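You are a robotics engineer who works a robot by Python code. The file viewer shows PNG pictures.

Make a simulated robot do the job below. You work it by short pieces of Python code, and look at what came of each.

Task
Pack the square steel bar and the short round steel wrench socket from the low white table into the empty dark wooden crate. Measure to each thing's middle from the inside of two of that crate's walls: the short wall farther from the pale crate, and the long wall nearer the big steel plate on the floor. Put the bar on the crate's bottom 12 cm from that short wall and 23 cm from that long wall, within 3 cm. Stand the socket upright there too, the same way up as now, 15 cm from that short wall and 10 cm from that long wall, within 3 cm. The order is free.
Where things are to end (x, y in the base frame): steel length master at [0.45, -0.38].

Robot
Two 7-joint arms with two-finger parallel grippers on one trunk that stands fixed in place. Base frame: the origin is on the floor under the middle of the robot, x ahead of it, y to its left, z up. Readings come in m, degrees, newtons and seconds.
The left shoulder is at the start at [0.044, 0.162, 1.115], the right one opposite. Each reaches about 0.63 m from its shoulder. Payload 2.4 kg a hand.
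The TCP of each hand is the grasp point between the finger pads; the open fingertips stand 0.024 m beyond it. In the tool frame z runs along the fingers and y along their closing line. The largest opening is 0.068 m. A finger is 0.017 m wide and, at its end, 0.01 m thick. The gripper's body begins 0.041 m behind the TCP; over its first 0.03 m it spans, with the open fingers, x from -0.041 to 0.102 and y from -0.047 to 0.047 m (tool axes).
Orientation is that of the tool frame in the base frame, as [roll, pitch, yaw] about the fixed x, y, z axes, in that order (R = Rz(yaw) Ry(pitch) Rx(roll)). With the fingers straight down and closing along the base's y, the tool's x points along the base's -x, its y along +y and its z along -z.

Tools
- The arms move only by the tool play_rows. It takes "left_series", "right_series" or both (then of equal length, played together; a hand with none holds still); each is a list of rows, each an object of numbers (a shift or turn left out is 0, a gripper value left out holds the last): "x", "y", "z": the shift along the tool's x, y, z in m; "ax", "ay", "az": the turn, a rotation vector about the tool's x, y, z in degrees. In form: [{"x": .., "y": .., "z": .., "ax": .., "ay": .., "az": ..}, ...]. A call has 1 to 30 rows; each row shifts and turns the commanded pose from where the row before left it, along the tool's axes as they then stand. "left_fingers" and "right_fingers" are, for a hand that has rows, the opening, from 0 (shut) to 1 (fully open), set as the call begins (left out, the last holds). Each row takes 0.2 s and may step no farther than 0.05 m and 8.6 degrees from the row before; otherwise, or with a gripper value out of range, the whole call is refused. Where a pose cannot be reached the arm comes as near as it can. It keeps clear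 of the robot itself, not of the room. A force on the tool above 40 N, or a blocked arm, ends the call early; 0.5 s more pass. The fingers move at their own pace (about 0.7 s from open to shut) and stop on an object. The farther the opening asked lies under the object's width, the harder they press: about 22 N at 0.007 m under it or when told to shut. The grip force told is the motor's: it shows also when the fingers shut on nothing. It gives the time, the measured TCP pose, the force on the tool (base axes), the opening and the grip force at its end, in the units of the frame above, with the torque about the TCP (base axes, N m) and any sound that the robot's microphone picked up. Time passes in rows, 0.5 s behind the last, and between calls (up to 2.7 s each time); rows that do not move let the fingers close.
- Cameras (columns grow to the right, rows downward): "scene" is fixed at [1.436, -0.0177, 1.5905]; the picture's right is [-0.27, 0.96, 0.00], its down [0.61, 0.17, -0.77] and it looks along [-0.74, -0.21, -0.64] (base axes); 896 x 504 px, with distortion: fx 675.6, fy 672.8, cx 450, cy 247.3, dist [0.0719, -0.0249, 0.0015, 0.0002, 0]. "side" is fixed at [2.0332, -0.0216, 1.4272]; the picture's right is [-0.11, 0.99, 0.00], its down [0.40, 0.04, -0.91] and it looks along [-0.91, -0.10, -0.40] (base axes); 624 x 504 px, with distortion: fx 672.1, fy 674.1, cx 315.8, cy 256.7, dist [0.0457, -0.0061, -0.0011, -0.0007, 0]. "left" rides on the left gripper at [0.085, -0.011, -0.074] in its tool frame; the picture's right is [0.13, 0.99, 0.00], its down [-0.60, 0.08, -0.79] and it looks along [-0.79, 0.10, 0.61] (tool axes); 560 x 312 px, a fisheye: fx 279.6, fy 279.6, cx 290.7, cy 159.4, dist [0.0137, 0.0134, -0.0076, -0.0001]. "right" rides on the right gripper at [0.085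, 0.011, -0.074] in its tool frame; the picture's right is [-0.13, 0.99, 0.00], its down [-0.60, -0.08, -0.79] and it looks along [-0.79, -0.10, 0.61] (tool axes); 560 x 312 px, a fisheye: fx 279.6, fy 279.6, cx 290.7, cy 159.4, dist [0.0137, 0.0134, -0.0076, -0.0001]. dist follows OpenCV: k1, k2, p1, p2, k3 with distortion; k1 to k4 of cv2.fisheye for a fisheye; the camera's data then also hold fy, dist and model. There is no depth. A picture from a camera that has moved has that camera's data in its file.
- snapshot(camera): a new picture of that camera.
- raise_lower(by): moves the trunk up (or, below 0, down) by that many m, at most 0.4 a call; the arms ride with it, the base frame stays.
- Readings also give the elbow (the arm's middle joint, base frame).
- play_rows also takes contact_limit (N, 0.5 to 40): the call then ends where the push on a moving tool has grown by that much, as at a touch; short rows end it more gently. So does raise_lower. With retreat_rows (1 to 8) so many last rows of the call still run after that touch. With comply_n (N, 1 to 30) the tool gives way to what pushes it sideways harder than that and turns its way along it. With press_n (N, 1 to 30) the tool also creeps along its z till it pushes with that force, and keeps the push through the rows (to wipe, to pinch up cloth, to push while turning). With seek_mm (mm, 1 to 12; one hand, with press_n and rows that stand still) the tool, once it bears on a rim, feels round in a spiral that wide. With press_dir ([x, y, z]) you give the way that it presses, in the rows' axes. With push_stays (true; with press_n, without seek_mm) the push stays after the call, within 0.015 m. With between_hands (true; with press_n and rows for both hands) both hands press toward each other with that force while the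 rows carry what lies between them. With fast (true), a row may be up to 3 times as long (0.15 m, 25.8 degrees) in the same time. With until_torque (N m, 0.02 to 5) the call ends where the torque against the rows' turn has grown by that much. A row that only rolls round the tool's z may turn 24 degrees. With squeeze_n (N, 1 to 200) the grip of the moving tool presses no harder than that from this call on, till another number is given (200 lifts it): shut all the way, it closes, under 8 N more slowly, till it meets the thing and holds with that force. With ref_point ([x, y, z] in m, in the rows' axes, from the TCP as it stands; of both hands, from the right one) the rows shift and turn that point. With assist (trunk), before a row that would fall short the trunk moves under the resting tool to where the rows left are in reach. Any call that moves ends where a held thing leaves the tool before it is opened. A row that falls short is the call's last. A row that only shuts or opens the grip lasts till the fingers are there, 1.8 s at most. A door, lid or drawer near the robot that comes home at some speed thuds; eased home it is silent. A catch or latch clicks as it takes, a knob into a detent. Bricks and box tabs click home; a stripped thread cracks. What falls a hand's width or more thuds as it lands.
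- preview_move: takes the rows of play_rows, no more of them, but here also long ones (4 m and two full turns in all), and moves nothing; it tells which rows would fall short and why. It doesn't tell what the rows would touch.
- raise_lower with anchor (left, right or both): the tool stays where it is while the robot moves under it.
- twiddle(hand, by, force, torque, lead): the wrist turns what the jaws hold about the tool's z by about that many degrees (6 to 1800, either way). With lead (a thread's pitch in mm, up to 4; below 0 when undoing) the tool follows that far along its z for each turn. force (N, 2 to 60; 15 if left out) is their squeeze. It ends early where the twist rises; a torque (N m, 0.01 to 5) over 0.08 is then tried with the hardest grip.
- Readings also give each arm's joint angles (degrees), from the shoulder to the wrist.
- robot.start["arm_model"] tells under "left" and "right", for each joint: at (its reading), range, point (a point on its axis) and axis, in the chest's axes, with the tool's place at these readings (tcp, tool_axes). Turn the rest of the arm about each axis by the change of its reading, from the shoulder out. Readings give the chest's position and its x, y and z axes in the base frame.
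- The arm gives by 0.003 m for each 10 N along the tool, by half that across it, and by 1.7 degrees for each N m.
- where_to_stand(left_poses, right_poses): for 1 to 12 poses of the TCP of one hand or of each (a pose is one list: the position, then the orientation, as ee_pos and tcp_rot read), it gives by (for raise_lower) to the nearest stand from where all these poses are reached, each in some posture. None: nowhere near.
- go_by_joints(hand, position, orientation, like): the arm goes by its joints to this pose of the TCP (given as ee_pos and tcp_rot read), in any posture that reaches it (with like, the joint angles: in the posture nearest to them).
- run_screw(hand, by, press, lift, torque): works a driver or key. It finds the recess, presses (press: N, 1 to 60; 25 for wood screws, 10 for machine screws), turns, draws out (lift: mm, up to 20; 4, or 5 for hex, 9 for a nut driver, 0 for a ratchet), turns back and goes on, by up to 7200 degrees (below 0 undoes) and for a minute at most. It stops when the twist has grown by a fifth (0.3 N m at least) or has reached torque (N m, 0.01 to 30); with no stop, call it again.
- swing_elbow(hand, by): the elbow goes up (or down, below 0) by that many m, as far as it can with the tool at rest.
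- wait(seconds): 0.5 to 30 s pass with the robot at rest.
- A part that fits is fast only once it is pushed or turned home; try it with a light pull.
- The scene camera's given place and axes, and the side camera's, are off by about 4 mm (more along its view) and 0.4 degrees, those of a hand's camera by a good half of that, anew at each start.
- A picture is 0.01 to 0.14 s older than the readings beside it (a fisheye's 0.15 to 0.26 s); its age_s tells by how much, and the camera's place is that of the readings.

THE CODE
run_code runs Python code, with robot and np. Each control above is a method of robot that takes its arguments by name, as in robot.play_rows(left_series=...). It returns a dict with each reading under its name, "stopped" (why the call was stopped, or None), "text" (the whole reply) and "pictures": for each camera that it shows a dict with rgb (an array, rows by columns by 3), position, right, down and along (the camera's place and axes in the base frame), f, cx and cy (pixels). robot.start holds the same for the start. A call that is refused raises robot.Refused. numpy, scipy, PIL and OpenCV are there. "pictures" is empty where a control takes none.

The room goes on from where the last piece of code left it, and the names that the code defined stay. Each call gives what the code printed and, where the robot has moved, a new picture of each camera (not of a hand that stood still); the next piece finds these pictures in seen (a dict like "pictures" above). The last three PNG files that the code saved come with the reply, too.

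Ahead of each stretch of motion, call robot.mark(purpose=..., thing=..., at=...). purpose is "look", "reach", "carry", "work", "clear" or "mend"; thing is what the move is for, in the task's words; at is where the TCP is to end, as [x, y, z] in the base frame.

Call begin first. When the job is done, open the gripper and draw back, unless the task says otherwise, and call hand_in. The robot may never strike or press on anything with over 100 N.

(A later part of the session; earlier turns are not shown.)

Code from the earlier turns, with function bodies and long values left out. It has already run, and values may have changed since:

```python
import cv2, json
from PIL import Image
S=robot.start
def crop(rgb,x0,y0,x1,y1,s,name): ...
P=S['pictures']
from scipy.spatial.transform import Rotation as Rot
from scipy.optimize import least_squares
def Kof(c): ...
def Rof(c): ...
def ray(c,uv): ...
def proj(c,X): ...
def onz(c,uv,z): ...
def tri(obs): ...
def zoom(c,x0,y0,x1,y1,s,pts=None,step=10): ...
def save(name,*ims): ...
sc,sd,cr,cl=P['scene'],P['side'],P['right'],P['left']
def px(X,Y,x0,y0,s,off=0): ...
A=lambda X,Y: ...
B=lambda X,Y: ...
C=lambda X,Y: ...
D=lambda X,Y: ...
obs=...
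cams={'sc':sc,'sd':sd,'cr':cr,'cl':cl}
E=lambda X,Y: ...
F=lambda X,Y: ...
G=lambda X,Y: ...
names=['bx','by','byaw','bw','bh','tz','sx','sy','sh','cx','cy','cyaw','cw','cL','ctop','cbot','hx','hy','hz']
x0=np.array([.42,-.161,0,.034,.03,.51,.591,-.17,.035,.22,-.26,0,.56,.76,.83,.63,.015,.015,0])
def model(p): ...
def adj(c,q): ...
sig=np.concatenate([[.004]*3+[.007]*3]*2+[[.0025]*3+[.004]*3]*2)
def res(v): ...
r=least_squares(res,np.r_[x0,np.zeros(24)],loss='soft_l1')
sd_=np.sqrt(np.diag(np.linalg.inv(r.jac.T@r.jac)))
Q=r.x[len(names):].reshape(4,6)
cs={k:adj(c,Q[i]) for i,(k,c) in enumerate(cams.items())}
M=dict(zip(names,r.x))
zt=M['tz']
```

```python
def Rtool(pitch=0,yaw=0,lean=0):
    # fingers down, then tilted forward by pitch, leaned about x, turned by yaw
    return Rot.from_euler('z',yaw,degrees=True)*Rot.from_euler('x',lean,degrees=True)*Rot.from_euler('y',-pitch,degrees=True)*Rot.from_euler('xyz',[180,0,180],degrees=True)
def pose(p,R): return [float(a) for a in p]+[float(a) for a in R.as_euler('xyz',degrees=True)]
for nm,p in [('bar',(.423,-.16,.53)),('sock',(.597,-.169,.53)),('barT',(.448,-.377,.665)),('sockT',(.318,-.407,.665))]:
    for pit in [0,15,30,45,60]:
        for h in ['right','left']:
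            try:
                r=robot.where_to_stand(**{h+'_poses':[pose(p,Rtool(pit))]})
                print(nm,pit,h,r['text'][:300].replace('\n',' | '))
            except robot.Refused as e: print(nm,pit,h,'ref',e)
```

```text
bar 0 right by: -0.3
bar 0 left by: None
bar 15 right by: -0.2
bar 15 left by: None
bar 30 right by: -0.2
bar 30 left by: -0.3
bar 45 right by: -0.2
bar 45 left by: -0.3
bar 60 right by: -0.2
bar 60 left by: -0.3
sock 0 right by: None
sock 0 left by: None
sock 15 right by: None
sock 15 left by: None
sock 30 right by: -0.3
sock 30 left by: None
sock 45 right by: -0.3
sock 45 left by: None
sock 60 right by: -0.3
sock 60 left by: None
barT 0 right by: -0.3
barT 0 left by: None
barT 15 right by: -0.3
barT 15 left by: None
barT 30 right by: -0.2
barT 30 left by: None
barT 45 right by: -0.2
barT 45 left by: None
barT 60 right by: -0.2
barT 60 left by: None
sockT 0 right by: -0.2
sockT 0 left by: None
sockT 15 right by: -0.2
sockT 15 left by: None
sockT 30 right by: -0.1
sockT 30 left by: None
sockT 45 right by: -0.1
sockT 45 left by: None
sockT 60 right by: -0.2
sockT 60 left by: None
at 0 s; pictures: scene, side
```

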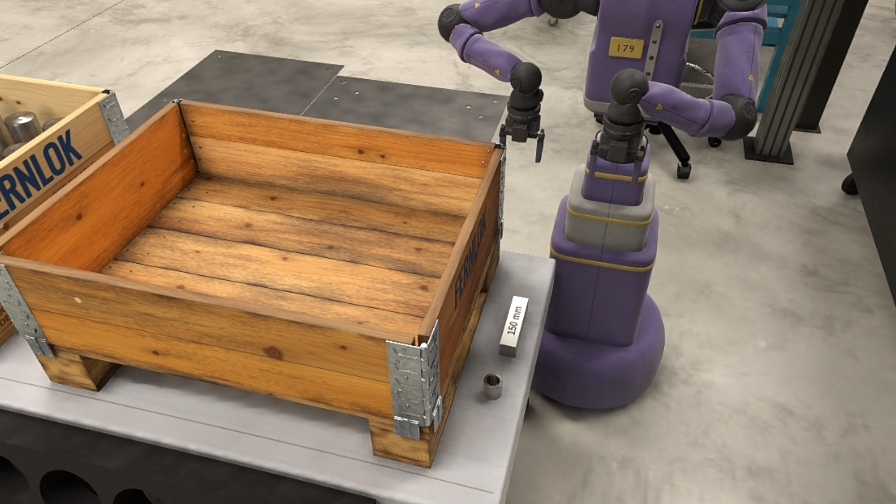

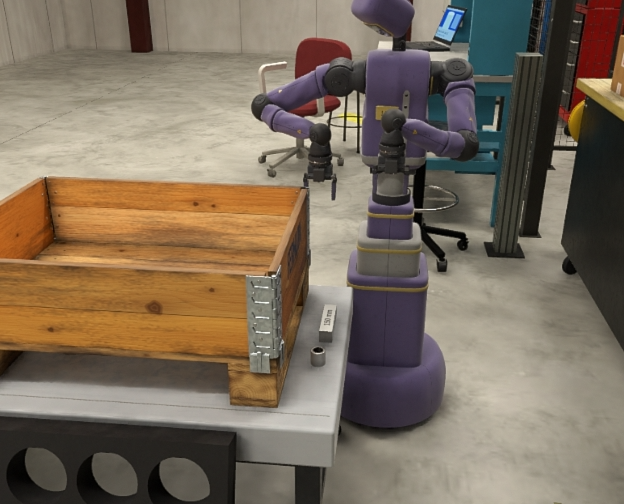

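```python
AM=S['arm_model']
def fk_chest(h,q):
    m=AM[h];R=np.eye(3);t=np.zeros(3);pts=[];axs=[]
    for i in range(7):
        p=np.array(m['point'][i]);a=np.array(m['axis'][i]);a=a/np.linalg.norm(a)
        pts.append(R@p+t);axs.append(R@a)
        Ri=cv2.Rodrigues(a*np.radians(q[i]-m['at'][i]))[0]
        t=R@(p-Ri@p)+t;R=R@Ri
    return np.array(pts),np.array(axs),R@np.array(m['tcp'])+t,R@np.array(m['tool_axes']).T
def chest_of(r): return np.array(r['chest position']),np.array(r['chest axes']).T
def fk(h,q,ch):
    pts,axs,p,R=fk_chest(h,q);c,Rc=ch
    return pts@Rc.T+c,axs@Rc.T,Rc@p+c,Rc@R
ch0=chest_of(S)
for h in['left','right']:
    pts,axs,p,R=fk(h,S[h+'_joint angles'],ch0);print(pts.round(3),p.round(4),R.round(3))
    print([np.linalg.norm(a-b).round(4) for a,b in [(pts[1],pts[3]),(pts[3],pts[5]),(pts[5],p)]])
pts,axs,p,R=fk_chest('right',[0]*7);print(pts.round(3),axs.round(2),p.round(3),R.round(2))
import time
t0=time.time()
def wts(p,R):
    r=robot.where_to_stand(right_poses=[pose(p,R)]);return r.get('by')
print(robot.where_to_stand(right_poses=[pose((.4,-.162,.53),Rtool(45))]).keys())
for z,pit in [(.53,60),(.35,35),(.7,80)]:
    out=[]
    for x in np.arange(.2,.78,.02):
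        out.append((round(x,2),wts((x,-.162,z),Rtool(pit))))
        if out[-1][1] is None and x>.4: break
    print(z,pit,out,time.time()-t0)
```

```text
[[ 0.043  0.101  1.116]
 [ 0.043  0.162  1.116]
 [ 0.098  0.175  1.071]
 [ 0.237  0.182  0.975]
 [ 0.279  0.121  0.991]
 [ 0.323 -0.007  1.056]
 [ 0.323 -0.007  1.001]] [ 0.3232 -0.0071  0.8901] [[-1.    -0.     0.003]
 [-0.     1.    -0.001]
 [-0.003 -0.    -1.   ]]
[np.float64(0.2406), np.float64(0.2224), np.float64(0.166)]
[[ 0.043 -0.101  1.116]
 [ 0.043 -0.162  1.116]
 [ 0.04  -0.23   1.094]
 [ 0.051 -0.385  1.026]
 [ 0.102 -0.336  0.999]
 [ 0.177 -0.208  0.981]
 [ 0.177 -0.208  0.926]] [ 0.1777 -0.2076  0.815 ] [[-1.    -0.002  0.002]
 [-0.002  1.    -0.001]
 [-0.002 -0.001 -1.   ]]
[np.float64(0.2406), np.float64(0.2224), np.float64(0.166)]
[[ 0.016 -0.099  0.   ]
 [ 0.016 -0.16   0.   ]
 [ 0.016 -0.161 -0.071]
 [ 0.043 -0.161 -0.239]
 [ 0.017 -0.161 -0.31 ]
 [ 0.018 -0.161 -0.46 ]
 [ 0.018 -0.161 -0.515]] [[-0. -1.  0.]
 [-1.  0. -0.]
 [ 0. -0. -1.]
 [-0. -1.  0.]
 [ 0. -0. -1.]
 [-0. -1.  0.]
 [ 0. -0. -1.]] [ 0.018 -0.161 -0.626] [[-1.  0.  0.]
 [ 0.  1. -0.]
 [-0. -0. -1.]]
dict_keys(['stopped', 'text', 'by', 'pictures'])
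0.53 60 [(np.float64(0.2), None), (np.float64(0.22), None), (np.float64(0.24), -0.2), (np.float64(0.26), -0.2), (np.float64(0.28), -0.2), (np.float64(0.3), -0.2), (np.float64(0.32), -0.2), (np.float64(0.34), -0.2), (np.float64(0.36), -0.2), (np.float64(0.38), -0.2), (np.float64(0.4), -0.2), (np.float64(0.42), -0.2), (np.float64(0.44), -0.2), (np.float64(0.46), -0.3), (np.float64(0.48), -0.3), (np.float64(0.5), -0.3), (np.float64(0.52), -0.3), (np.float64(0.54), -0.3), (np.float64(0.56), -0.3), (np.float64(0.58), -0.3), (np.float64(0.6), -0.3), (np.float64(0.62), -0.3), (np.float64(0.64), -0.3), (np.float64(0.66), None)] 2.8008315563201904
0.35 35 [(np.float64(0.2), None), (np.float64(0.22), None), (np.float64(0.24), -0.3), (np.float64(0.26), -0.3), (np.float64(0.28), -0.3), (np.float64(0.3), -0.3), (np.float64(0.32), -0.3), (np.float64(0.34), -0.3), (np.float64(0.36), -0.3), (np.float64(0.38), -0.3), (np.float64(0.4), -0.3), (np.float64(0.42), -0.3), (np.float64(0.44), -0.3), (np.float64(0.46), -0.3), (np.float64(0.48), -0.3), (np.float64(0.5), None)] 4.609099626541138
0.7 80 [(np.float64(0.2), -0.1), (np.float64(0.22), -0.1), (np.float64(0.24), -0.1), (np.float64(0.26), -0.1), (np.float64(0.28), -0.1), (np.float64(0.3), -0.1), (np.float64(0.32), -0.1), (np.float64(0.34), -0.1), (np.float64(0.36), -0.1), (np.float64(0.38), -0.1), (np.float64(0.4), -0.1), (np.float64(0.42), -0.1), (np.float64(0.44), -0.1), (np.float64(0.46), -0.1), (np.float64(0.48), -0.2), (np.float64(0.5), -0.2), (np.float64(0.52), -0.2), (np.float64(0.54), -0.2), (np.float64(0.56), -0.2), (np.float64(0.58), -0.3), (np.float64(0.6), -0.3), (np.float64(0.62), -0.3), (np.float64(0.64), -0.3), (np.float64(0.66), -0.3), (np.float64(0.68), -0.3), (np.float64(0.7), -0.3), (np.float64(0.72), None)] 8.114413738250732
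at 0 s; pictures: scene, side
```

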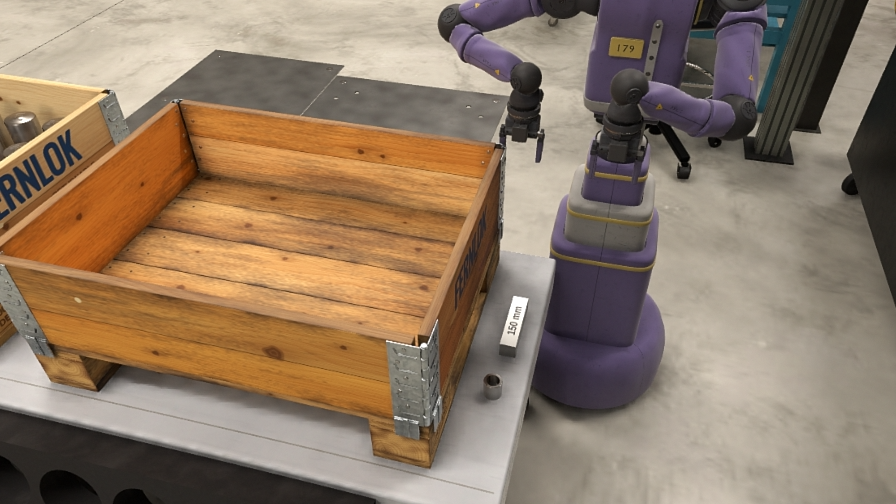

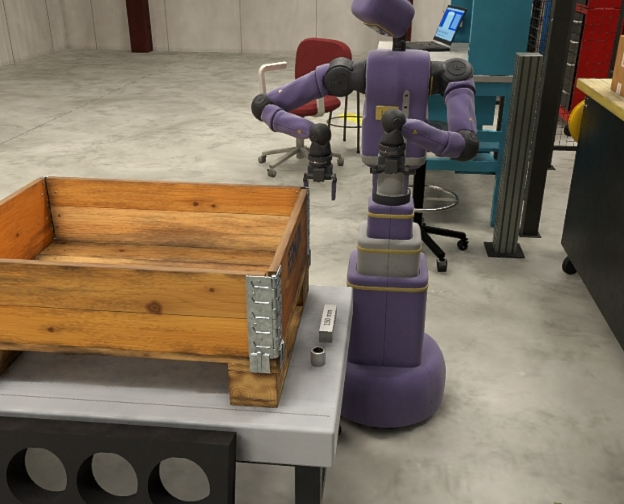

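```python
bd={}
for by in [0,-.1,-.2,-.3]:
    L=[]
    for ang in ([-60,-45,-30,-20] if by>-.25 else [-60,-45,-30,-20,-10,0]):
        a=np.radians(ang);d=np.array([np.cos(a),0,np.sin(a)]);o=np.array([.044,-.162,1.116+by])
        R=Rtool(90+ang-20)
        lo,hi=.35,.6
        for i in range(8):
            m=(lo+hi)/2;b=wts(o+d*m+R.apply([0,0,.166]),R)
            if b is not None and b>=by-1e-6: lo=m
            else: hi=m
        L.append((ang,round(lo,3)))
    bd[by]=L
    W=np.array([[np.cos(np.radians(a))*m,np.sin(np.radians(a))*m] for a,m in L])
    r=least_squares(lambda v:np.linalg.norm(W-v[:2],axis=1)-v[2],[0,0,.46])
    print(by,L,r.x.round(3),r.fun.round(3))
```

```text
0 [(-60, 0.374), (-45, 0.374), (-30, 0.374), (-20, 0.373)] [ 0.007 -0.007  0.364] [ 0. -0.  0. -0.]
-0.1 [(-60, 0.383), (-45, 0.386), (-30, 0.388), (-20, 0.389)] [ 0.015 -0.001  0.375] [-0.  0. -0.  0.]
-0.2 [(-60, 0.394), (-45, 0.401), (-30, 0.407), (-20, 0.409)] [ 0.035 -0.002  0.376] [ 0. -0.  0. -0.]
-0.3 [(-60, 0.472), (-45, 0.485), (-30, 0.495), (-20, 0.498), (-10, 0.5), (0, 0.5)] [ 0.063 -0.007  0.437] [-0.    -0.     0.001 -0.    -0.     0.   ]
at 0 s; pictures: scene, side
```

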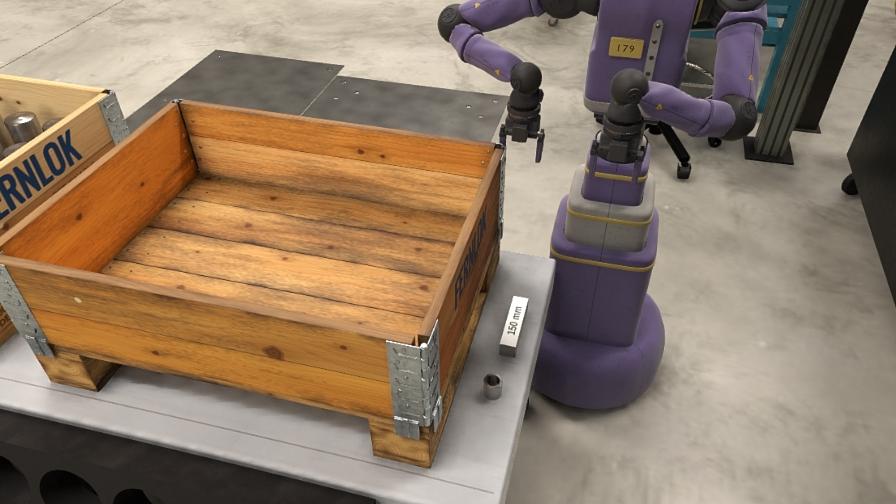

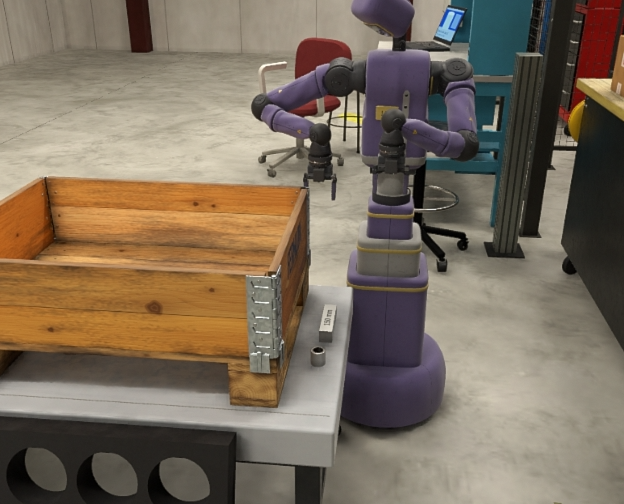

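```python
from scipy.spatial.transform import Slerp
def cur(r,h='right'): return np.array(r[h+'_ee_pos']),Rot.from_euler('xyz',r[h+'_tcp_rot'],degrees=True)
def rows_from(poses):
    out=[]
    for (p0,R0),(p1,R1) in zip(poses[:-1],poses[1:]):
        d=R0.inv().apply(np.array(p1)-p0);a=(R0.inv()*R1).as_rotvec(degrees=True)
        out.append(dict(zip(['x','y','z','ax','ay','az'],[round(float(v),5) for v in np.r_[d,a]])))
    return out
r=robot.preview_move(right_series=rows_from([cur(S),(np.array([.19,-.16,.86]),Rtool(5)),(np.array([.40,-.16,.80]),Rtool(20))]))
print({k:v for k,v in r.items() if k!='pictures'})
r=robot.preview_move(right_series=rows_from([cur(S),(np.array([.19,-.16,.86]),Rtool(5)),(np.array([.33,-.12,.86]),Rtool(20)),(np.array([.33,-.09,.86]),Rtool(20)),(np.array([.43,-.16,.53]),Rtool(20))]))
print({k:v for k,v in r.items() if k!='pictures'})
pts=fk('right',S['right_joint angles'],ch0)[0];ptl=fk('left',S['left_joint angles'],ch0)[0]
save('a.png',zoom(sc,425,0,785,200,4,proj(cs['sc'],np.r_[pts,ptl]),20))
save('b.png',zoom(sd,240,40,490,220,6,proj(cs['sd'],np.r_[pts,ptl]),20))
print([round(float((p-sd['position'])@sd['along']/672/6*1000),3) for p in pts],[round(float((p-sc['position'])@sc['along']/675/4*1000),3) for p in pts])
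```

```text
{'stopped': None, 'text': 'right hand would fall short: row 1 (row 1: joint 4 at its end (1 is at the shoulder); short by 0.061 m and 5.0 degrees; another posture of the arm reaches the last pose; with assist the robot looks for a place from which the rows are in reach)', 'right hand would fall short': 'row 1 (row 1: joint 4 at its end (1 is at the shoulder); short by 0.061 m and 5.0 degrees; another posture of the arm reaches the last pose; with assist the robot looks for a place from which the rows are in reach)'}
{'stopped': None, 'text': 'right hand would fall short: row 1, 2, 4 (row 1: joint 4 at its end (1 is at the shoulder); short by 0.061 m and 5.0 degrees; the last pose is in reach with the trunk moved by -0.15 m; with assist the robot looks for a place from which the rows are in reach)', 'right hand would fall short': 'row 1, 2, 4 (row 1: joint 4 at its end (1 is at the shoulder); short by 0.061 m and 5.0 degrees; the last pose is in reach with the trunk moved by -0.15 m; with assist the robot looks for a place from which the rows are in reach)'}
[0.482, 0.483, 0.488, 0.496, 0.486, 0.468, 0.473] [0.501, 0.506, 0.517, 0.542, 0.53, 0.504, 0.517]
at 0 s; pictures: scene, side, a.png, b.png
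```

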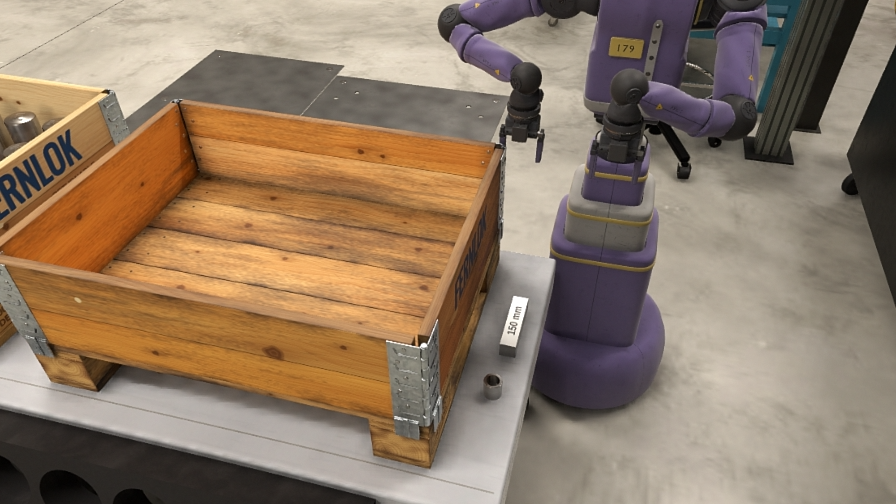

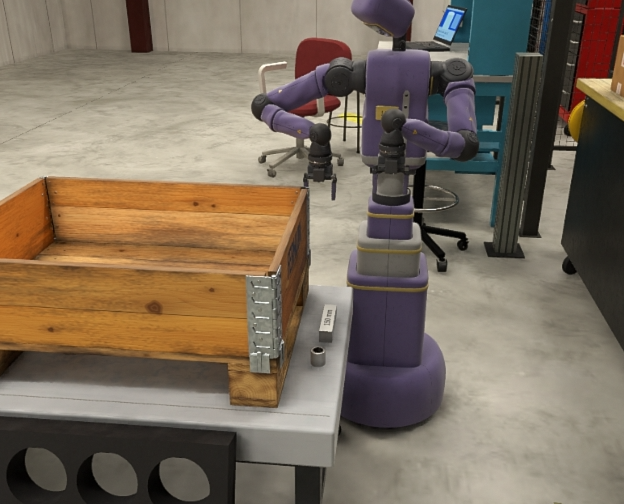

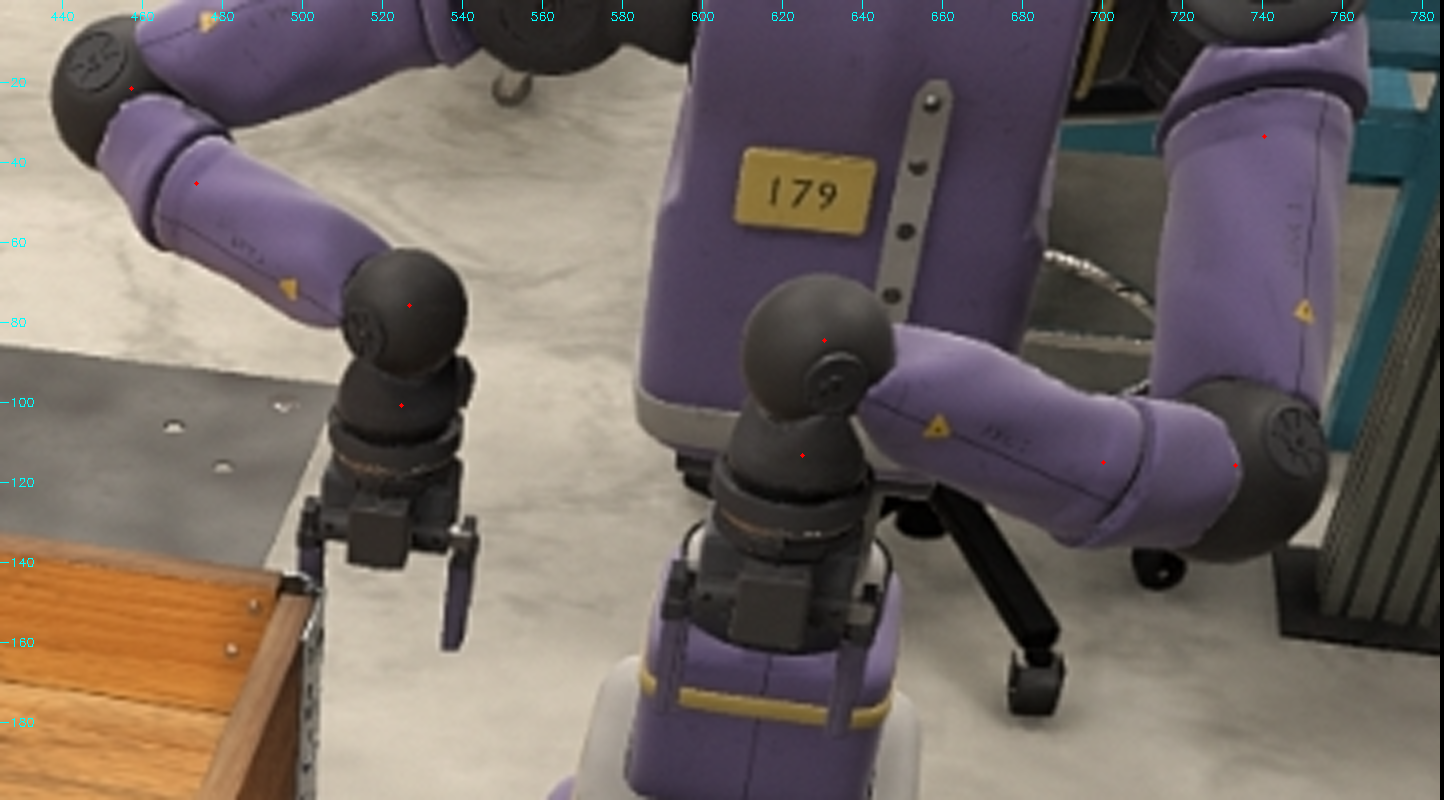

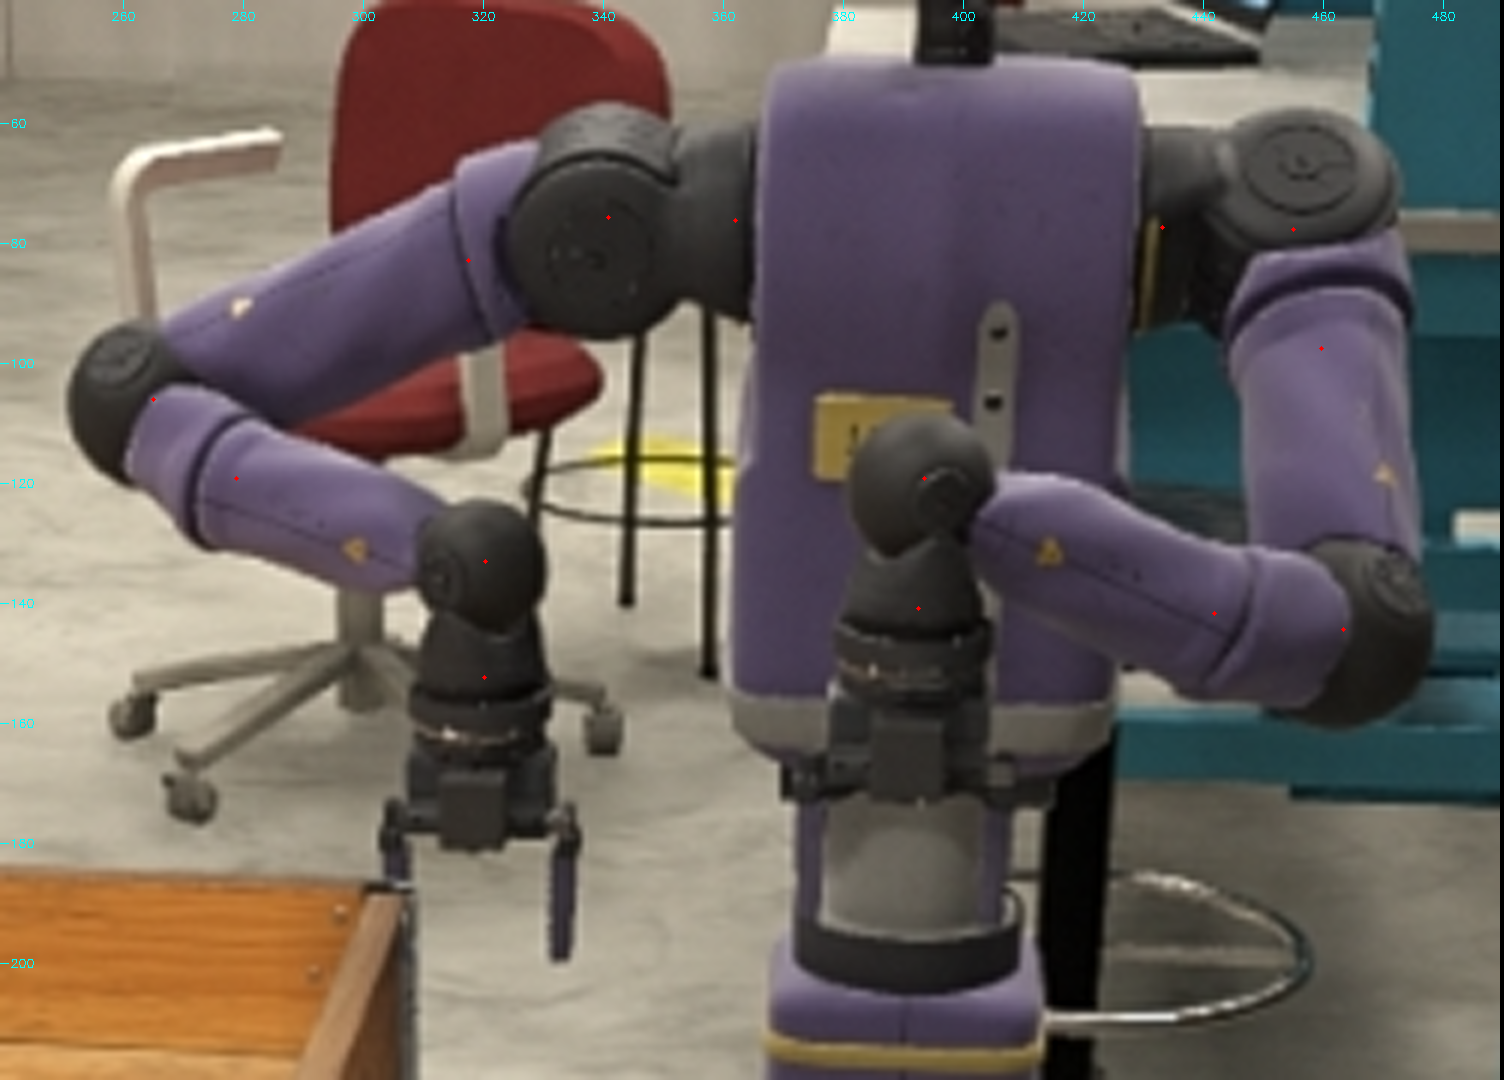

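```python
LO,HI=np.array(AM['right']['range']).T
def chest_at(by):
    dx=-by*.2;th=np.arcsin((.0276+dx)/.274)
    return np.array([.0276+dx,-.0018,1.1179+by]),Rot.from_euler('y',th).as_matrix()
TZ,CT,CB=.501,.831,.636
BOX={'short':([.196,-.257,CB],[.80,-.234,CT]),'near':([.196,-1.04,CB],[.218,-.234,CT]),'far':([.778,-1.04,CB],[.80,-.234,CT]),
     'pallet':([.196,-1.04,TZ],[.80,-.234,CB]),'table':([.15,-2,.40],[.88,-.103,TZ])}
def sdf(Pn,b):
    lo,hi=np.array(b[0]),np.array(b[1]);q=np.maximum(lo-Pn,Pn-hi)
    return np.linalg.norm(np.maximum(q,0),axis=1)+np.minimum(q.max(1),0)
def grid(xs,ys,zs): return np.array([[x,y,z] for x in xs for y in ys for z in zs])
HAND=np.r_[grid([-.041,0,.03],[-.035,0,.035],[-.041,-.08]),grid([-.012,.012],[-.047,.047],[-.06,-.03,0]),grid([.065,.104],[-.012,.011,.034],[-.055,-.075,-.105])]
TIPS=grid([-.0085,.0085],[-.044,-.034,.034,.044],[.024])
def arm_spheres(h,q,ch):
    pts,axs,p,R=fk(h,q,ch);s,e,w=pts[1],pts[3],pts[5]
    u=(pts[2]-s);u/=np.linalg.norm(u);f=(pts[4]-w);f/=np.linalg.norm(f)
    C=[s]+[s+u*t for t in(.04,.07,.1,.13,.16,.19)]+[e*.65+.35*(s+u*.239+w+f*.22)/2]+[w+f*t for t in(.18,.15,.12,.09,.06,.03,0)]+[w+R[:,2]*t for t in(.03,.06,.085)]
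    r=[.058,.052,.05,.047,.045,.043,.041,.043,.037,.037,.035,.035,.034,.032,.033,.03,.036,.036]
    return np.array(C),np.array(r),p,R
def clear(q,ch,held=None,h='right'):
    C,r,p,R=arm_spheres(h,q,ch)
    a=min((sdf(C,b)-r).min() for b in BOX.values())
    Hp=HAND@R.T+p;hd=min(sdf(Hp,b).min() for b in BOX.values())
    T=(TIPS if held is None else np.r_[TIPS,held])@R.T+p
    hd=min(hd,min(sdf(T,BOX[k]).min() for k in['short','near']))
    return a,hd
def swivel(pts):
    s,e,w=pts[1],pts[3],pts[5];n=(w-s)/np.linalg.norm(w-s)
    out=np.cross(n,[0,0,1.]);out/=np.linalg.norm(out);dn=np.cross(n,out)
    return np.degrees(np.arctan2((e-s)@out,(e-s)@dn))
def ik(p,R,ch,sw,q0=None):
    Rm=R.as_matrix()
    def f(q):
        pts,axs,pp,RR=fk('right',q,ch)
        return np.r_[(pp-p)*100,cv2.Rodrigues(RR@Rm.T)[0].ravel()*20,((swivel(pts)-sw+180)%360-180)*.1]
    best=None
    for s in ([q0] if q0 is not None else [[30,sw*.4,-sw*.8,60,sw*.6,-60,sw*.3]]):
        r=least_squares(f,np.clip(s,LO+1.1,HI-1.1),bounds=(LO+1,HI-1),max_nfev=40)
        if best is None or r.cost<best.cost:best=r
    return best.x,best.cost<1e-3
print(swivel(pts))
def scan(nm,p,R,by,sws):
    ch=chest_at(by);o=[]
    for sw in sws:
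        q,ok=ik(np.array(p),R,ch,sw)
        if ok: a,hd=clear(q,ch);o.append(f'{sw}:{a*1000:.0f}');j4=q[3]
    print(nm,by,' '.join(o),(f'hand {hd*1000:.0f} j4 {j4:.0f}' if o else ''))
for pit in[0,15,25]:
    for by in[-.13,-.16,-.2,-.25]:
        scan(f'bar p{pit}',(.423,-.16,.529),Rtool(pit),by,[-40,-20,0,20,40,60,90,120,140])
for pit in[15,20,25,30]:
    for by in[-.28,-.33]:
        scan(f'sock p{pit}',(.595,-.169,.529),Rtool(pit),by,[-40,-20,0,20,40,60,90,120,140])
for pit in[0,15,25]:
    for by in[-.1,-.13,-.16,-.2]:
        scan(f'barT p{pit}',(.448,-.377,.664),Rtool(pit,-30),by,[0,30,60,90,120,140])
for yaw in[-60,-90,-120,-150,60,90]:
    for by in[-.05,-.1,-.15]:
        scan(f'sockT y{yaw}',(.318,-.407,.664),Rtool(20,yaw),by,[0,30,60,90,120,140])
```

```text
87.07231639503382
bar p0 -0.13 -40:38 -20:38 0:30 20:15 40:1 60:-8 90:-14 120:-7 140:5 hand 27 j4 31
bar p0 -0.16 -40:38 -20:38 0:30 20:-1 40:-27 60:-47 90:-50 120:-37 140:-15 hand 27 j4 54
bar p0 -0.2 -40:38 -20:38 0:30 20:-11 40:-47 60:-42 90:-43 120:-42 140:-25 hand 27 j4 71
bar p0 -0.25 -20:38 0:30 20:-20 40:-46 60:-41 90:-47 120:-41 hand 27 j4 87
bar p15 -0.13 -40:38 -20:38 0:35 20:4 40:-25 60:-47 90:-44 120:-39 140:-15 hand 25 j4 57
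bar p15 -0.16 -40:38 -20:38 0:36 20:-2 40:-34 60:-44 90:-43 120:-42 140:-22 hand 25 j4 71
bar p15 -0.2 -20:38 0:36 20:-8 40:-46 60:-45 90:-46 120:-42 hand 25 j4 86
bar p15 -0.25 -20:38 0:36 20:-13 40:-41 60:-53 90:-48 120:-44 hand 25 j4 100
bar p25 -0.13 -40:38 -20:38 0:36 20:4 40:-28 60:-47 90:-47 120:-45 140:-23 hand 23 j4 65
bar p25 -0.16 -20:38 0:36 20:-0 40:-34 60:-48 90:-40 120:-48 140:-29 hand 23 j4 78
bar p25 -0.2 -20:38 0:36 20:-6 40:-36 60:-39 90:-42 120:-39 hand 23 j4 92
bar p25 -0.25 -20:38 0:36 20:-14 40:-46 60:-45 90:-38 120:-46 hand 23 j4 106
sock p15 -0.28  
sock p15 -0.33 -40:29 -20:29 0:23 20:6 40:-11 60:-23 90:-31 120:-23 140:-11 hand 18 j4 37
sock p20 -0.28  
sock p20 -0.33 -40:29 -20:29 0:24 20:-2 40:-25 60:-43 90:-54 120:-44 140:-26 hand 18 j4 49
sock p25 -0.28 -40:29 -20:29 0:25 20:6 40:-11 60:-23 90:-31 120:-24 140:-11 hand 18 j4 37
sock p25 -0.33 -40:29 -20:29 0:25 20:-7 40:-36 60:-52 90:-47 120:-52 140:-36 hand 18 j4 57
sock p30 -0.28 -40:29 -20:29 0:25 20:0 40:-23 60:-39 90:-50 120:-40 140:-23 hand 18 j4 46
sock p30 -0.33 -40:29 -20:29 0:25 20:-11 40:-43 60:-50 90:-54 120:-49 140:-44 hand 18 j4 64
barT p0 -0.1  
barT p0 -0.13 0:6 30:17 60:28 90:39 120:48 140:52 hand 28 j4 20
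barT p0 -0.16 0:-35 30:-22 60:-13 90:18 120:53 140:73 hand 28 j4 42
barT p0 -0.2 0:-45 30:-38 60:-35 90:-3 120:44 hand 28 j4 55
barT p15 -0.1 0:-29 30:-20 60:-3 90:32 120:66 140:65 hand 25 j4 48
barT p15 -0.13 0:-54 30:-42 60:-21 90:19 120:66 140:66 hand 25 j4 60
barT p15 -0.16 0:-54 30:-42 60:-32 90:8 120:62 hand 25 j4 69
barT p15 -0.2 0:-51 30:-47 60:-33 90:-7 120:53 hand 25 j4 78
barT p25 -0.1 0:-39 30:-43 60:-23 90:18 120:52 140:52 hand 21 j4 62
barT p25 -0.13 0:-39 30:-42 60:-43 90:7 120:52 hand 21 j4 72
barT p25 -0.16 0:-42 30:-39 60:-47 90:-5 120:50 hand 21 j4 80
barT p25 -0.2 0:-46 30:-31 60:-44 90:-20 120:43 hand 21 j4 88
sockT y-60 -0.05 0:-36 30:-42 60:-26 90:-8 120:12 140:25 hand 17 j4 77
sockT y-60 -0.1 0:-41 30:-45 60:-39 90:-14 120:8 hand 17 j4 92
sockT y-60 -0.15 0:-42 30:-44 60:-39 90:-23 hand 17 j4 104
sockT y-90 -0.05 0:-37 30:-37 60:-18 90:4 120:32 140:46 hand 16 j4 70
sockT y-90 -0.1 0:-42 30:-43 60:-37 90:-6 120:27 hand 16 j4 86
sockT y-90 -0.15 0:-44 30:-45 60:-38 90:-14 120:21 hand 16 j4 98
sockT y-120 -0.05 0:-32 30:-26 60:-6 90:20 120:48 140:62 hand 24 j4 57
sockT y-120 -0.1 0:-41 30:-44 60:-32 90:4 120:44 140:62 hand 24 j4 76
sockT y-120 -0.15 0:-43 30:-48 60:-38 90:-8 120:37 hand 24 j4 89
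sockT y-150 -0.05 0:-4 30:-1 60:12 90:33 120:55 140:68 hand 24 j4 36
sockT y-150 -0.1 0:-34 30:-39 60:-25 90:12 120:50 140:68 hand 24 j4 62
sockT y-150 -0.15 60:-38 90:-5 120:44 hand 24 j4 77
sockT y60 -0.05 0:-20 30:-22 60:-13 90:-2 120:8 140:16 hand 4 j4 40
sockT y60 -0.1 0:-39 30:-36 60:-32 90:-12 120:4 140:15 hand 4 j4 63
sockT y60 -0.15 30:-36 60:-44 90:-21 120:-1 hand 4 j4 77
sockT y90 -0.05  
sockT y90 -0.1 0:-43 30:-38 60:-21 90:-1 120:19 140:32 hand 24 j4 49
sockT y90 -0.15 30:-37 60:-43 90:-13 120:12 hand 24 j4 66
at 0 s; pictures: none, as the robot has not moved
```

```python
from scipy.interpolate import PchipInterpolator
def path(way,step=.025,astep=5.,n=None,ease=True):
    Pw=np.array([w[0] for w in way],float);Rw=Rot.concatenate([w[1] for w in way])
    seg=[max(np.linalg.norm(Pw[i+1]-Pw[i])/step,np.degrees((Rw[i].inv()*Rw[i+1]).magnitude())/astep,1e-3) for i in range(len(way)-1)]
    s=np.r_[0,np.cumsum(seg)]
    n=n or int(np.ceil(s[-1]+(2 if ease else 0)))
    v=np.array([min(1,(i+1)/3,(n-i)/3) if ease else 1 for i in range(n)]);u=np.clip(np.r_[0,np.cumsum(v)]/v.sum()*s[-1],0,s[-1])
    f=PchipInterpolator(s,Pw);sl=Slerp(s,Rw)
    return [(f(t),sl(t)) for t in u]
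def sim_rows(poses,q,ch):
    q=np.array(q,float);out=[q.copy()]
    for p,R in poses[1:]:
        for it in range(30):
            pts,axs,pp,RR=fk('right',q,ch)
            e=np.r_[p-pp,cv2.Rodrigues(R.as_matrix()@RR.T)[0].ravel()]
            J=np.r_[np.cross(axs,pp-pts).T,axs.T]
            q+=np.degrees(J.T@np.linalg.solve(J@J.T+1e-5*np.eye(6),e*.3))
        out.append(q.copy())
    return out
def report(qs,ch,held=None,every=1):
    for i,q in enumerate(qs):
        if i%every and i!=len(qs)-1: continue
        pts,_,p,R=fk('right',q,ch);a,hd=clear(q,ch,held)
        print(i,p.round(3),'q',np.round(q).astype(int),'sw %.0f arm %.0f hand %.0f'%(swivel(pts),a*1000,hd*1000),'z',R[:,2].round(2))
def state(r):
    global last
    last=r
    q=r['right_joint angles'];ch=chest_of(r);pts=fk('right',q,ch)[0]
    print('stopped',r['stopped'],'t',r['t'],'pos',r['right_ee_pos'],r['right_tcp_rot'],'F',r['right_force'],'T',r['right_wrist_torque'],'gap',r['right_finger_gap'],r['right_finger_force'])
    print(' q',q,'elbow',r['right_elbow'],'sw %.1f'%swivel(pts),'clear',np.round(clear(q,ch),3),'chest',r['chest position'],r['trunk travel left (down, up)'],'left',r['left_ee_pos'],r['left_tcp_rot'])
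    for k in r:
        if k not in S: print(' ',k,r[k])
p0,R0=cur(S)
way=[(p0,R0),((.179,-.182,.806),Rtool(0)),((.20,-.165,.797),Rtool(2)),((.28,-.158,.775),Rtool(10))]
ps=path(way,.02)
qs=sim_rows(ps,S['right_joint angles'],ch0);report(qs,ch0)
print(robot.preview_move(right_series=rows_from(ps))['text'])
q1,ok=ik(np.array([.39,-.158,.73]),Rtool(20),ch0,-20);print(q1,ok)
report([qs[-1]+(q1-qs[-1])*t for t in np.linspace(0,1,11)],ch0)
```

```text
0 [ 0.178 -0.208  0.815] q [ -4  72 -31 143  46 -83  60] sw 87 arm 37 hand 6 z [ 0. -0. -1.]
1 [ 0.179 -0.202  0.812] q [ -2  69 -32 143  46 -85  59] sw 83 arm 36 hand 4 z [-0. -0. -1.]
2 [ 0.179 -0.188  0.808] q [  0  64 -34 143  43 -89  60] sw 76 arm 40 hand 5 z [-0. -0. -1.]
3 [ 0.185 -0.173  0.802] q [  2  58 -38 141  39 -93  60] sw 68 arm 45 hand 14 z [ 0.01 -0.   -1.  ]
4 [ 0.203 -0.164  0.796] q [  6  53 -39 137  37 -94  58] sw 63 arm 47 hand 23 z [ 0.04 -0.   -1.  ]
5 [ 0.22  -0.162  0.79 ] q [  8  51 -40 134  35 -93  56] sw 61 arm 47 hand 25 z [ 0.07 -0.   -1.  ]
6 [ 0.238 -0.16   0.785] q [ 11  49 -41 130  34 -92  54] sw 60 arm 46 hand 27 z [ 0.11 -0.   -0.99]
7 [ 0.258 -0.158  0.78 ] q [ 13  47 -41 126  33 -90  52] sw 58 arm 45 hand 29 z [ 0.14 -0.   -0.99]
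8 [ 0.273 -0.158  0.777] q [ 15  45 -41 122  32 -89  51] sw 57 arm 44 hand 29 z [ 0.16 -0.   -0.99]
9 [ 0.28  -0.158  0.775] q [ 16  45 -41 121  32 -88  50] sw 57 arm 44 hand 29 z [ 0.17 -0.   -0.98]
every row is in reach
[ 17.14039589 -13.25820311  14.45189181  86.90596621 -10.90182286
 -75.51948937 -13.74045033] True
0 [ 0.28  -0.158  0.775] q [ 16  45 -41 121  32 -88  50] sw 57 arm 44 hand 29 z [ 0.17 -0.   -0.98]
1 [ 0.315 -0.151  0.784] q [ 16  39 -36 117  28 -87  44] sw 50 arm 50 hand 35 z [ 0.27  0.02 -0.96]
2 [ 0.345 -0.149  0.792] q [ 16  33 -30 114  23 -86  37] sw 43 arm 48 hand 36 z [ 0.36  0.04 -0.93]
3 [ 0.369 -0.151  0.799] q [ 16  27 -25 111  19 -84  31] sw 35 arm 40 hand 35 z [ 0.42  0.03 -0.91]
4 [ 0.389 -0.156  0.803] q [ 16  21 -19 107  15 -83  24] sw 28 arm 34 hand 30 z [ 0.47  0.02 -0.88]
5 [ 0.403 -0.162  0.802] q [ 17  16 -14 104  11 -82  18] sw 21 arm 30 hand 24 z [ 0.49  0.01 -0.87]
6 [ 0.411 -0.168  0.797] q [ 17  10  -8 100   6 -81  12] sw 13 arm 33 hand 18 z [ 0.5  -0.01 -0.87]
7 [ 0.414 -0.172  0.786] q [ 17   4  -2  97   2 -79   5] sw 5 arm 32 hand 14 z [ 0.48 -0.02 -0.88]
8 [ 0.411 -0.173  0.771] q [ 17  -2   3  94  -2 -78  -1] sw -3 arm 28 hand 14 z [ 0.45 -0.03 -0.89]
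9 [ 0.403 -0.169  0.751] q [ 17  -7   9  90  -7 -77  -7] sw -11 arm 31 hand 18 z [ 0.4  -0.02 -0.91]
10 [ 0.39  -0.158  0.73 ] q [ 17 -13  14  87 -11 -76 -14] sw -20 arm 40 hand 29 z [ 0.34 -0.   -0.94]
at 0 s; pictures: scene, side
```

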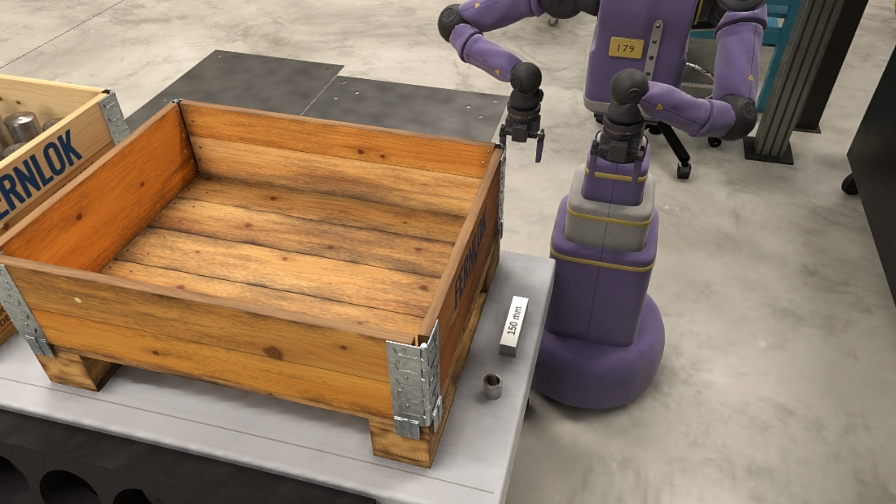

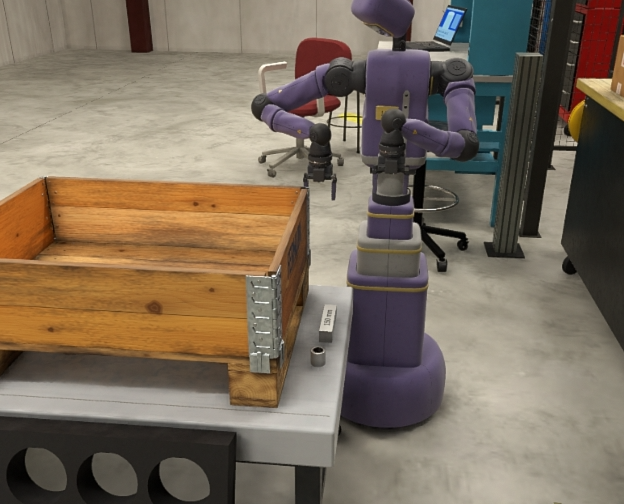

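```python
way=[(p0,R0),((.178,-.182,.806),Rtool(0)),((.20,-.162,.797),Rtool(2)),((.29,-.150,.772),Rtool(10))]
ps=path(way,.02)
print(robot.preview_move(right_series=rows_from(ps))['text'])
qs=sim_rows(ps,S['right_joint angles'],ch0);report(qs[-1:],ch0)
robot.mark(purpose='reach',thing='square steel bar',at=[.42,-.16,.53])
r=robot.play_rows(right_series=rows_from(ps),right_fingers=1);state(r)
```

```text
every row is in reach
0 [ 0.29  -0.15   0.772] q [ 18  42 -43 118  31 -89  49] sw 55 arm 50 hand 37 z [ 0.17 -0.   -0.98]
stopped None t 3.1 pos [0.2891, -0.149, 0.7719] [-179.8, 9.9, -179.9] F [0.4, -0.2, -0.7] T [0.02, -0.03, 0.03] gap 0.068 0.1
 q [17.7, 41.7, -42.5, 119.4, 30.8, -90.1, 49.8] elbow [0.1045, -0.3078, 0.9319] sw 54.1 clear [0.053 0.039] chest [0.028, -0.0016, 1.117] [-0.33, 0.52] left [0.326, -0.009, 0.8876] [179.9, -0.1, -180.0]
  right joints allow a turn about the tool's z of [170.0, -270.0]
at 3 s; pictures: scene, right, side
```

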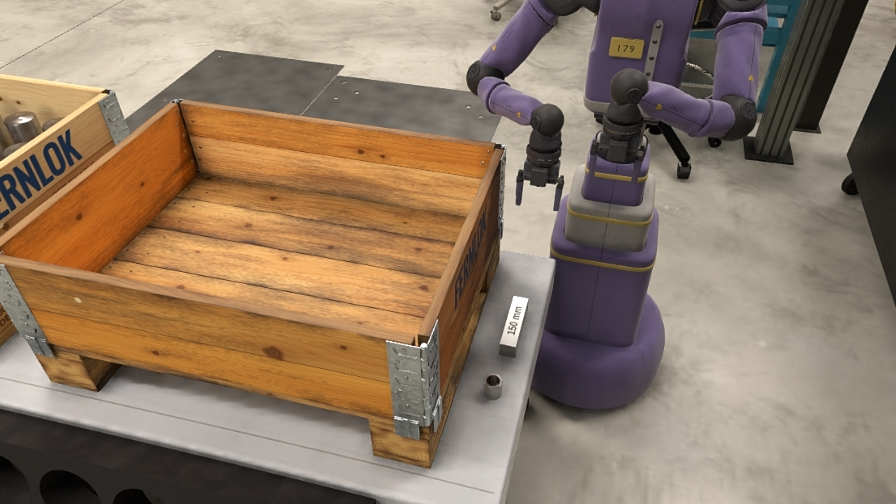

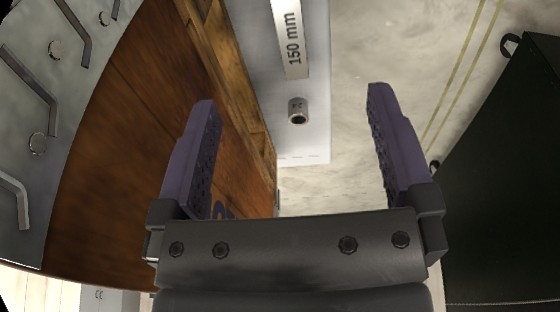

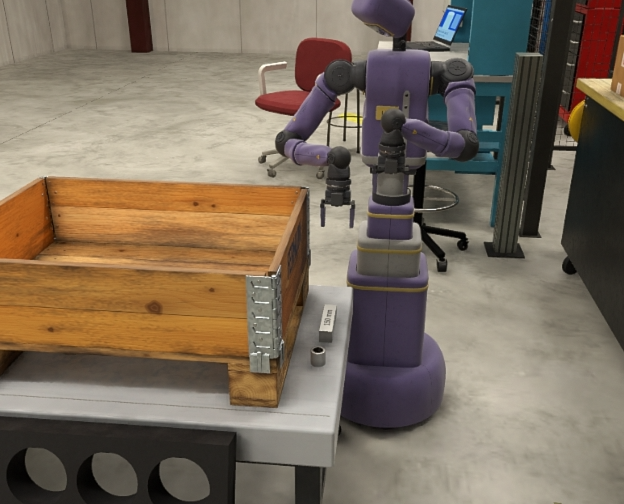

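```python
pic1=seen['right']
BAR=np.array([.423,-.160,.5185])
def bar_pts(R,ptcp,c=BAR):
    return R.inv().apply(grid(np.linspace(-.075,.075,9),[-.0175,.0175],[-.0175])+c-ptcp)
def mins(qs,ch,held=None):
    c=np.array([clear(q,ch,held) for q in qs]);lim=min(min((q-LO).min(),(HI-q).min()) for q in qs)
    return int(c[:,0].min()*1000),int(c[:,1].min()*1000),int(lim)
def lin(a,b,n=13): return [a+(b-a)*t for t in np.linspace(0,1,n)]
for pit,by in[(15,-.11),(20,-.10)]:
  ch=chest_at(by);R=Rtool(pit);g=BAR-R.apply([0,0,.011]);held=bar_pts(R,g)
  qg,ok=ik(g,R,ch,-12)
  for top,tp in[((.50,-.16,.89),pit+8),((.54,-.16,.89),pit+5),((.54,-.16,.92),pit+8)]:
    ps=path([(g,R),(g+[0,0,.06],R),(top,Rtool(tp))],.04)
    qs=sim_rows(ps,qg,ch)
    print(pit,by,top,'lift',mins(qs,ch,held),qg.round(),qs[-1].round(),round(swivel(fk('right',qs[-1],ch)[0])))
    for yaw in[-30,-45]:
      for sw in[100,115]:
        Rp=Rtool(pit,yaw);pl=np.array([.448,-.377,CB+.0175])-Rp.apply([0,0,.011])
        ov=np.array([pl[0]+.01,pl[1],.87])
        qo,ok=ik(ov,Rp,ch,sw)
        qd=sim_rows(path([(ov,Rp),(pl,Rp)],.04),qo,ch)
        print('    ',yaw,sw,ok,qo.round(),'joint',mins(lin(qs[-1],qo),ch,held),'down',mins(qd,ch,held),round(swivel(fk('right',qd[-1],ch)[0])),qd[-1].round())
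```

```text
15 -0.11 (0.5, -0.16, 0.89) lift (37, 25, -2) [ 33.  -5.  11.  46.  -7. -53.  -6.] [  65.   -7.    8.   86.  -12. -117.   -8.] -11
     -30 100 True [ 118.   62. -112.   72.   91.  -75.   40.] joint (60, 42, -2) down (64, 25, 30) 121 [  85.   51. -116.   55.   94.  -41.   39.]
     -30 115 True [ 132.   57. -137.   72.  103.  -66.   39.] joint (66, 38, -2) down (64, 25, 8) 135 [  92.   47. -134.   55.  108.  -35.   37.]
     -45 100 True [ 117.   60. -111.   71.   88.  -78.   56.] joint (60, 34, -2) down (54, 3, 31) 120 [  84.   49. -115.   53.   89.  -45.   57.]
     -45 115 True [ 130.   55. -135.   71.  100.  -69.   56.] joint (66, 32, -2) down (54, 3, 10) 134 [  92.   45. -133.   53.  103.  -39.   56.]
15 -0.11 (0.54, -0.16, 0.89) lift (37, 25, 4) [ 33.  -5.  11.  46.  -7. -53.  -6.] [  76.   -6.    9.   63.  -11. -108.   -6.] -11
     -30 100 True [ 118.   62. -112.   72.   91.  -75.   40.] joint (85, 44, 7) down (64, 25, 30) 121 [  85.   51. -116.   55.   94.  -41.   39.]
     -30 115 True [ 132.   57. -137.   72.  103.  -66.   39.] joint (87, 44, 7) down (64, 25, 8) 135 [  92.   47. -134.   55.  108.  -35.   37.]
     -45 100 True [ 117.   60. -111.   71.   88.  -78.   56.] joint (85, 44, 7) down (54, 3, 31) 120 [  84.   49. -115.   53.   89.  -45.   57.]
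     -45 115 True [ 130.   55. -135.   71.  100.  -69.   56.] joint (87, 44, 7) down (54, 3, 10) 134 [  92.   45. -133.   53.  103.  -39.   56.]
15 -0.11 (0.54, -0.16, 0.92) lift (37, 25, 1) [ 33.  -5.  11.  46.  -7. -53.  -6.] [  79.   -6.    9.   65.  -11. -110.   -6.] -10
     -30 100 True [ 118.   62. -112.   72.   91.  -75.   40.] joint (94, 60, 5) down (64, 25, 30) 121 [  85.   51. -116.   55.   94.  -41.   39.]
     -30 115 True [ 132.   57. -137.   72.  103.  -66.   39.] joint (95, 58, 5) down (64, 25, 8) 135 [  92.   47. -134.   55.  108.  -35.   37.]
     -45 100 True [ 117.   60. -111.   71.   88.  -78.   56.] joint (94, 47, 5) down (54, 3, 31) 120 [  84.   49. -115.   53.   89.  -45.   57.]
     -45 115 True [ 130.   55. -135.   71.  100.  -69.   56.] joint (95, 44, 5) down (54, 3, 10) 134 [  92.   45. -133.   53.  103.  -39.   56.]
20 -0.1 (0.5, -0.16, 0.89) lift (37, 23, 2) [ 31.  -5.  11.  44.  -7. -45.  -6.] [  60.   -8.    8.   91.  -11. -112.   -8.] -11
     -30 100 True [ 117.   65. -113.   79.   84.  -70.   45.] joint (55, 43, 2) down (56, 21, 28) 123 [  83.   51. -118.   58.   85.  -35.   49.]
     -30 115 True [ 133.   59. -139.   79.   96.  -60.   45.] joint (63, 40, 2) down (56, 21, 6) 138 [  92.   47. -137.   58.   98.  -28.   49.]
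     -45 100 True [ 115.   62. -111.   77.   81.  -75.   62.] joint (56, 37, 2) down (44, -1, 30) 121 [  83.   49. -116.   57.   79.  -41.   68.]
     -45 115 True [ 130.   57. -136.   77.   92.  -65.   63.] joint (63, 33, 2) down (44, -1, 9) 137 [  91.   45. -136.   57.   92.  -33.   68.]
20 -0.1 (0.54, -0.16, 0.89) lift (37, 23, 8) [ 31.  -5.  11.  44.  -7. -45.  -6.] [  70.   -6.    9.   70.  -10. -104.   -6.] -11
     -30 100 True [ 117.   65. -113.   79.   84.  -70.   45.] joint (78, 45, 10) down (56, 21, 28) 123 [  83.   51. -118.   58.   85.  -35.   49.]
     -30 115 True [ 133.   59. -139.   79.   96.  -60.   45.] joint (82, 45, 8) down (56, 21, 6) 138 [  92.   47. -137.   58.   98.  -28.   49.]
     -45 100 True [ 115.   62. -111.   77.   81.  -75.   62.] joint (78, 45, 10) down (44, -1, 30) 121 [  83.   49. -116.   57.   79.  -41.   68.]
     -45 115 True [ 130.   57. -136.   77.   92.  -65.   63.] joint (82, 43, 10) down (44, -1, 9) 137 [  91.   45. -136.   57.   92.  -33.   68.]
20 -0.1 (0.54, -0.16, 0.92) lift (37, 23, 6) [ 31.  -5.  11.  44.  -7. -45.  -6.] [  73.   -6.    9.   73.  -10. -107.   -6.] -10
     -30 100 True [ 117.   65. -113.   79.   84.  -70.   45.] joint (86, 59, 8) down (56, 21, 28) 123 [  83.   51. -118.   58.   85.  -35.   49.]
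     -30 115 True [ 133.   59. -139.   79.   96.  -60.   45.] joint (89, 57, 8) down (56, 21, 6) 138 [  92.   47. -137.   58.   98.  -28.   49.]
     -45 100 True [ 115.   62. -111.   77.   81.  -75.   62.] joint (86, 46, 8) down (44, -1, 30) 121 [  83.   49. -116.   57.   79.  -41.   68.]
     -45 115 True [ 130.   57. -136.   77.   92.  -65.   63.] joint (89, 43, 8) down (44, -1, 9) 137 [  91.   45. -136.   57.   92.  -33.   68.]
at 3 s; pictures: none, as the robot has not moved
```

```python
ch=chest_of(last);qn=np.array(last['right_joint angles'])
pre=np.array([.392,-.159,.715]);Rb=Rtool(15)
q1,ok=ik(pre,Rb,ch,-12);print(q1.round(),ok,mins(lin(qn,q1),ch))
assert ok and min(mins(lin(qn,q1),ch)[:2])>=12
def gbj(p,R,q): return robot.go_by_joints(hand='right',position=pose(p,R)[:3],orientation=pose(p,R)[3:],like=[float(a) for a in q])
r=gbj(pre,Rb,q1);state(r)
```

```text
[ 20.  -7.   9.  79.  -7. -78.  -8.] True (25, 12, 15)
stopped None t 4.9 pos [0.3908, -0.1591, 0.7149] [180.0, 14.9, -179.9] F [-0.5, -0.2, -0.3] T [0.02, 0.0, 0.02] gap 0.068 0.0
 q [18.8, -7.2, 8.0, 81.1, -7.0, -78.2, -7.0] elbow [0.1238, -0.1342, 0.8864] sw -11.2 clear [0.041 0.03 ] chest [0.0292, -0.0003, 1.1177] [-0.33, 0.52] left [0.326, -0.0085, 0.8877] [179.9, -0.1, -180.0]
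at 5 s; pictures: scene, right, side
```

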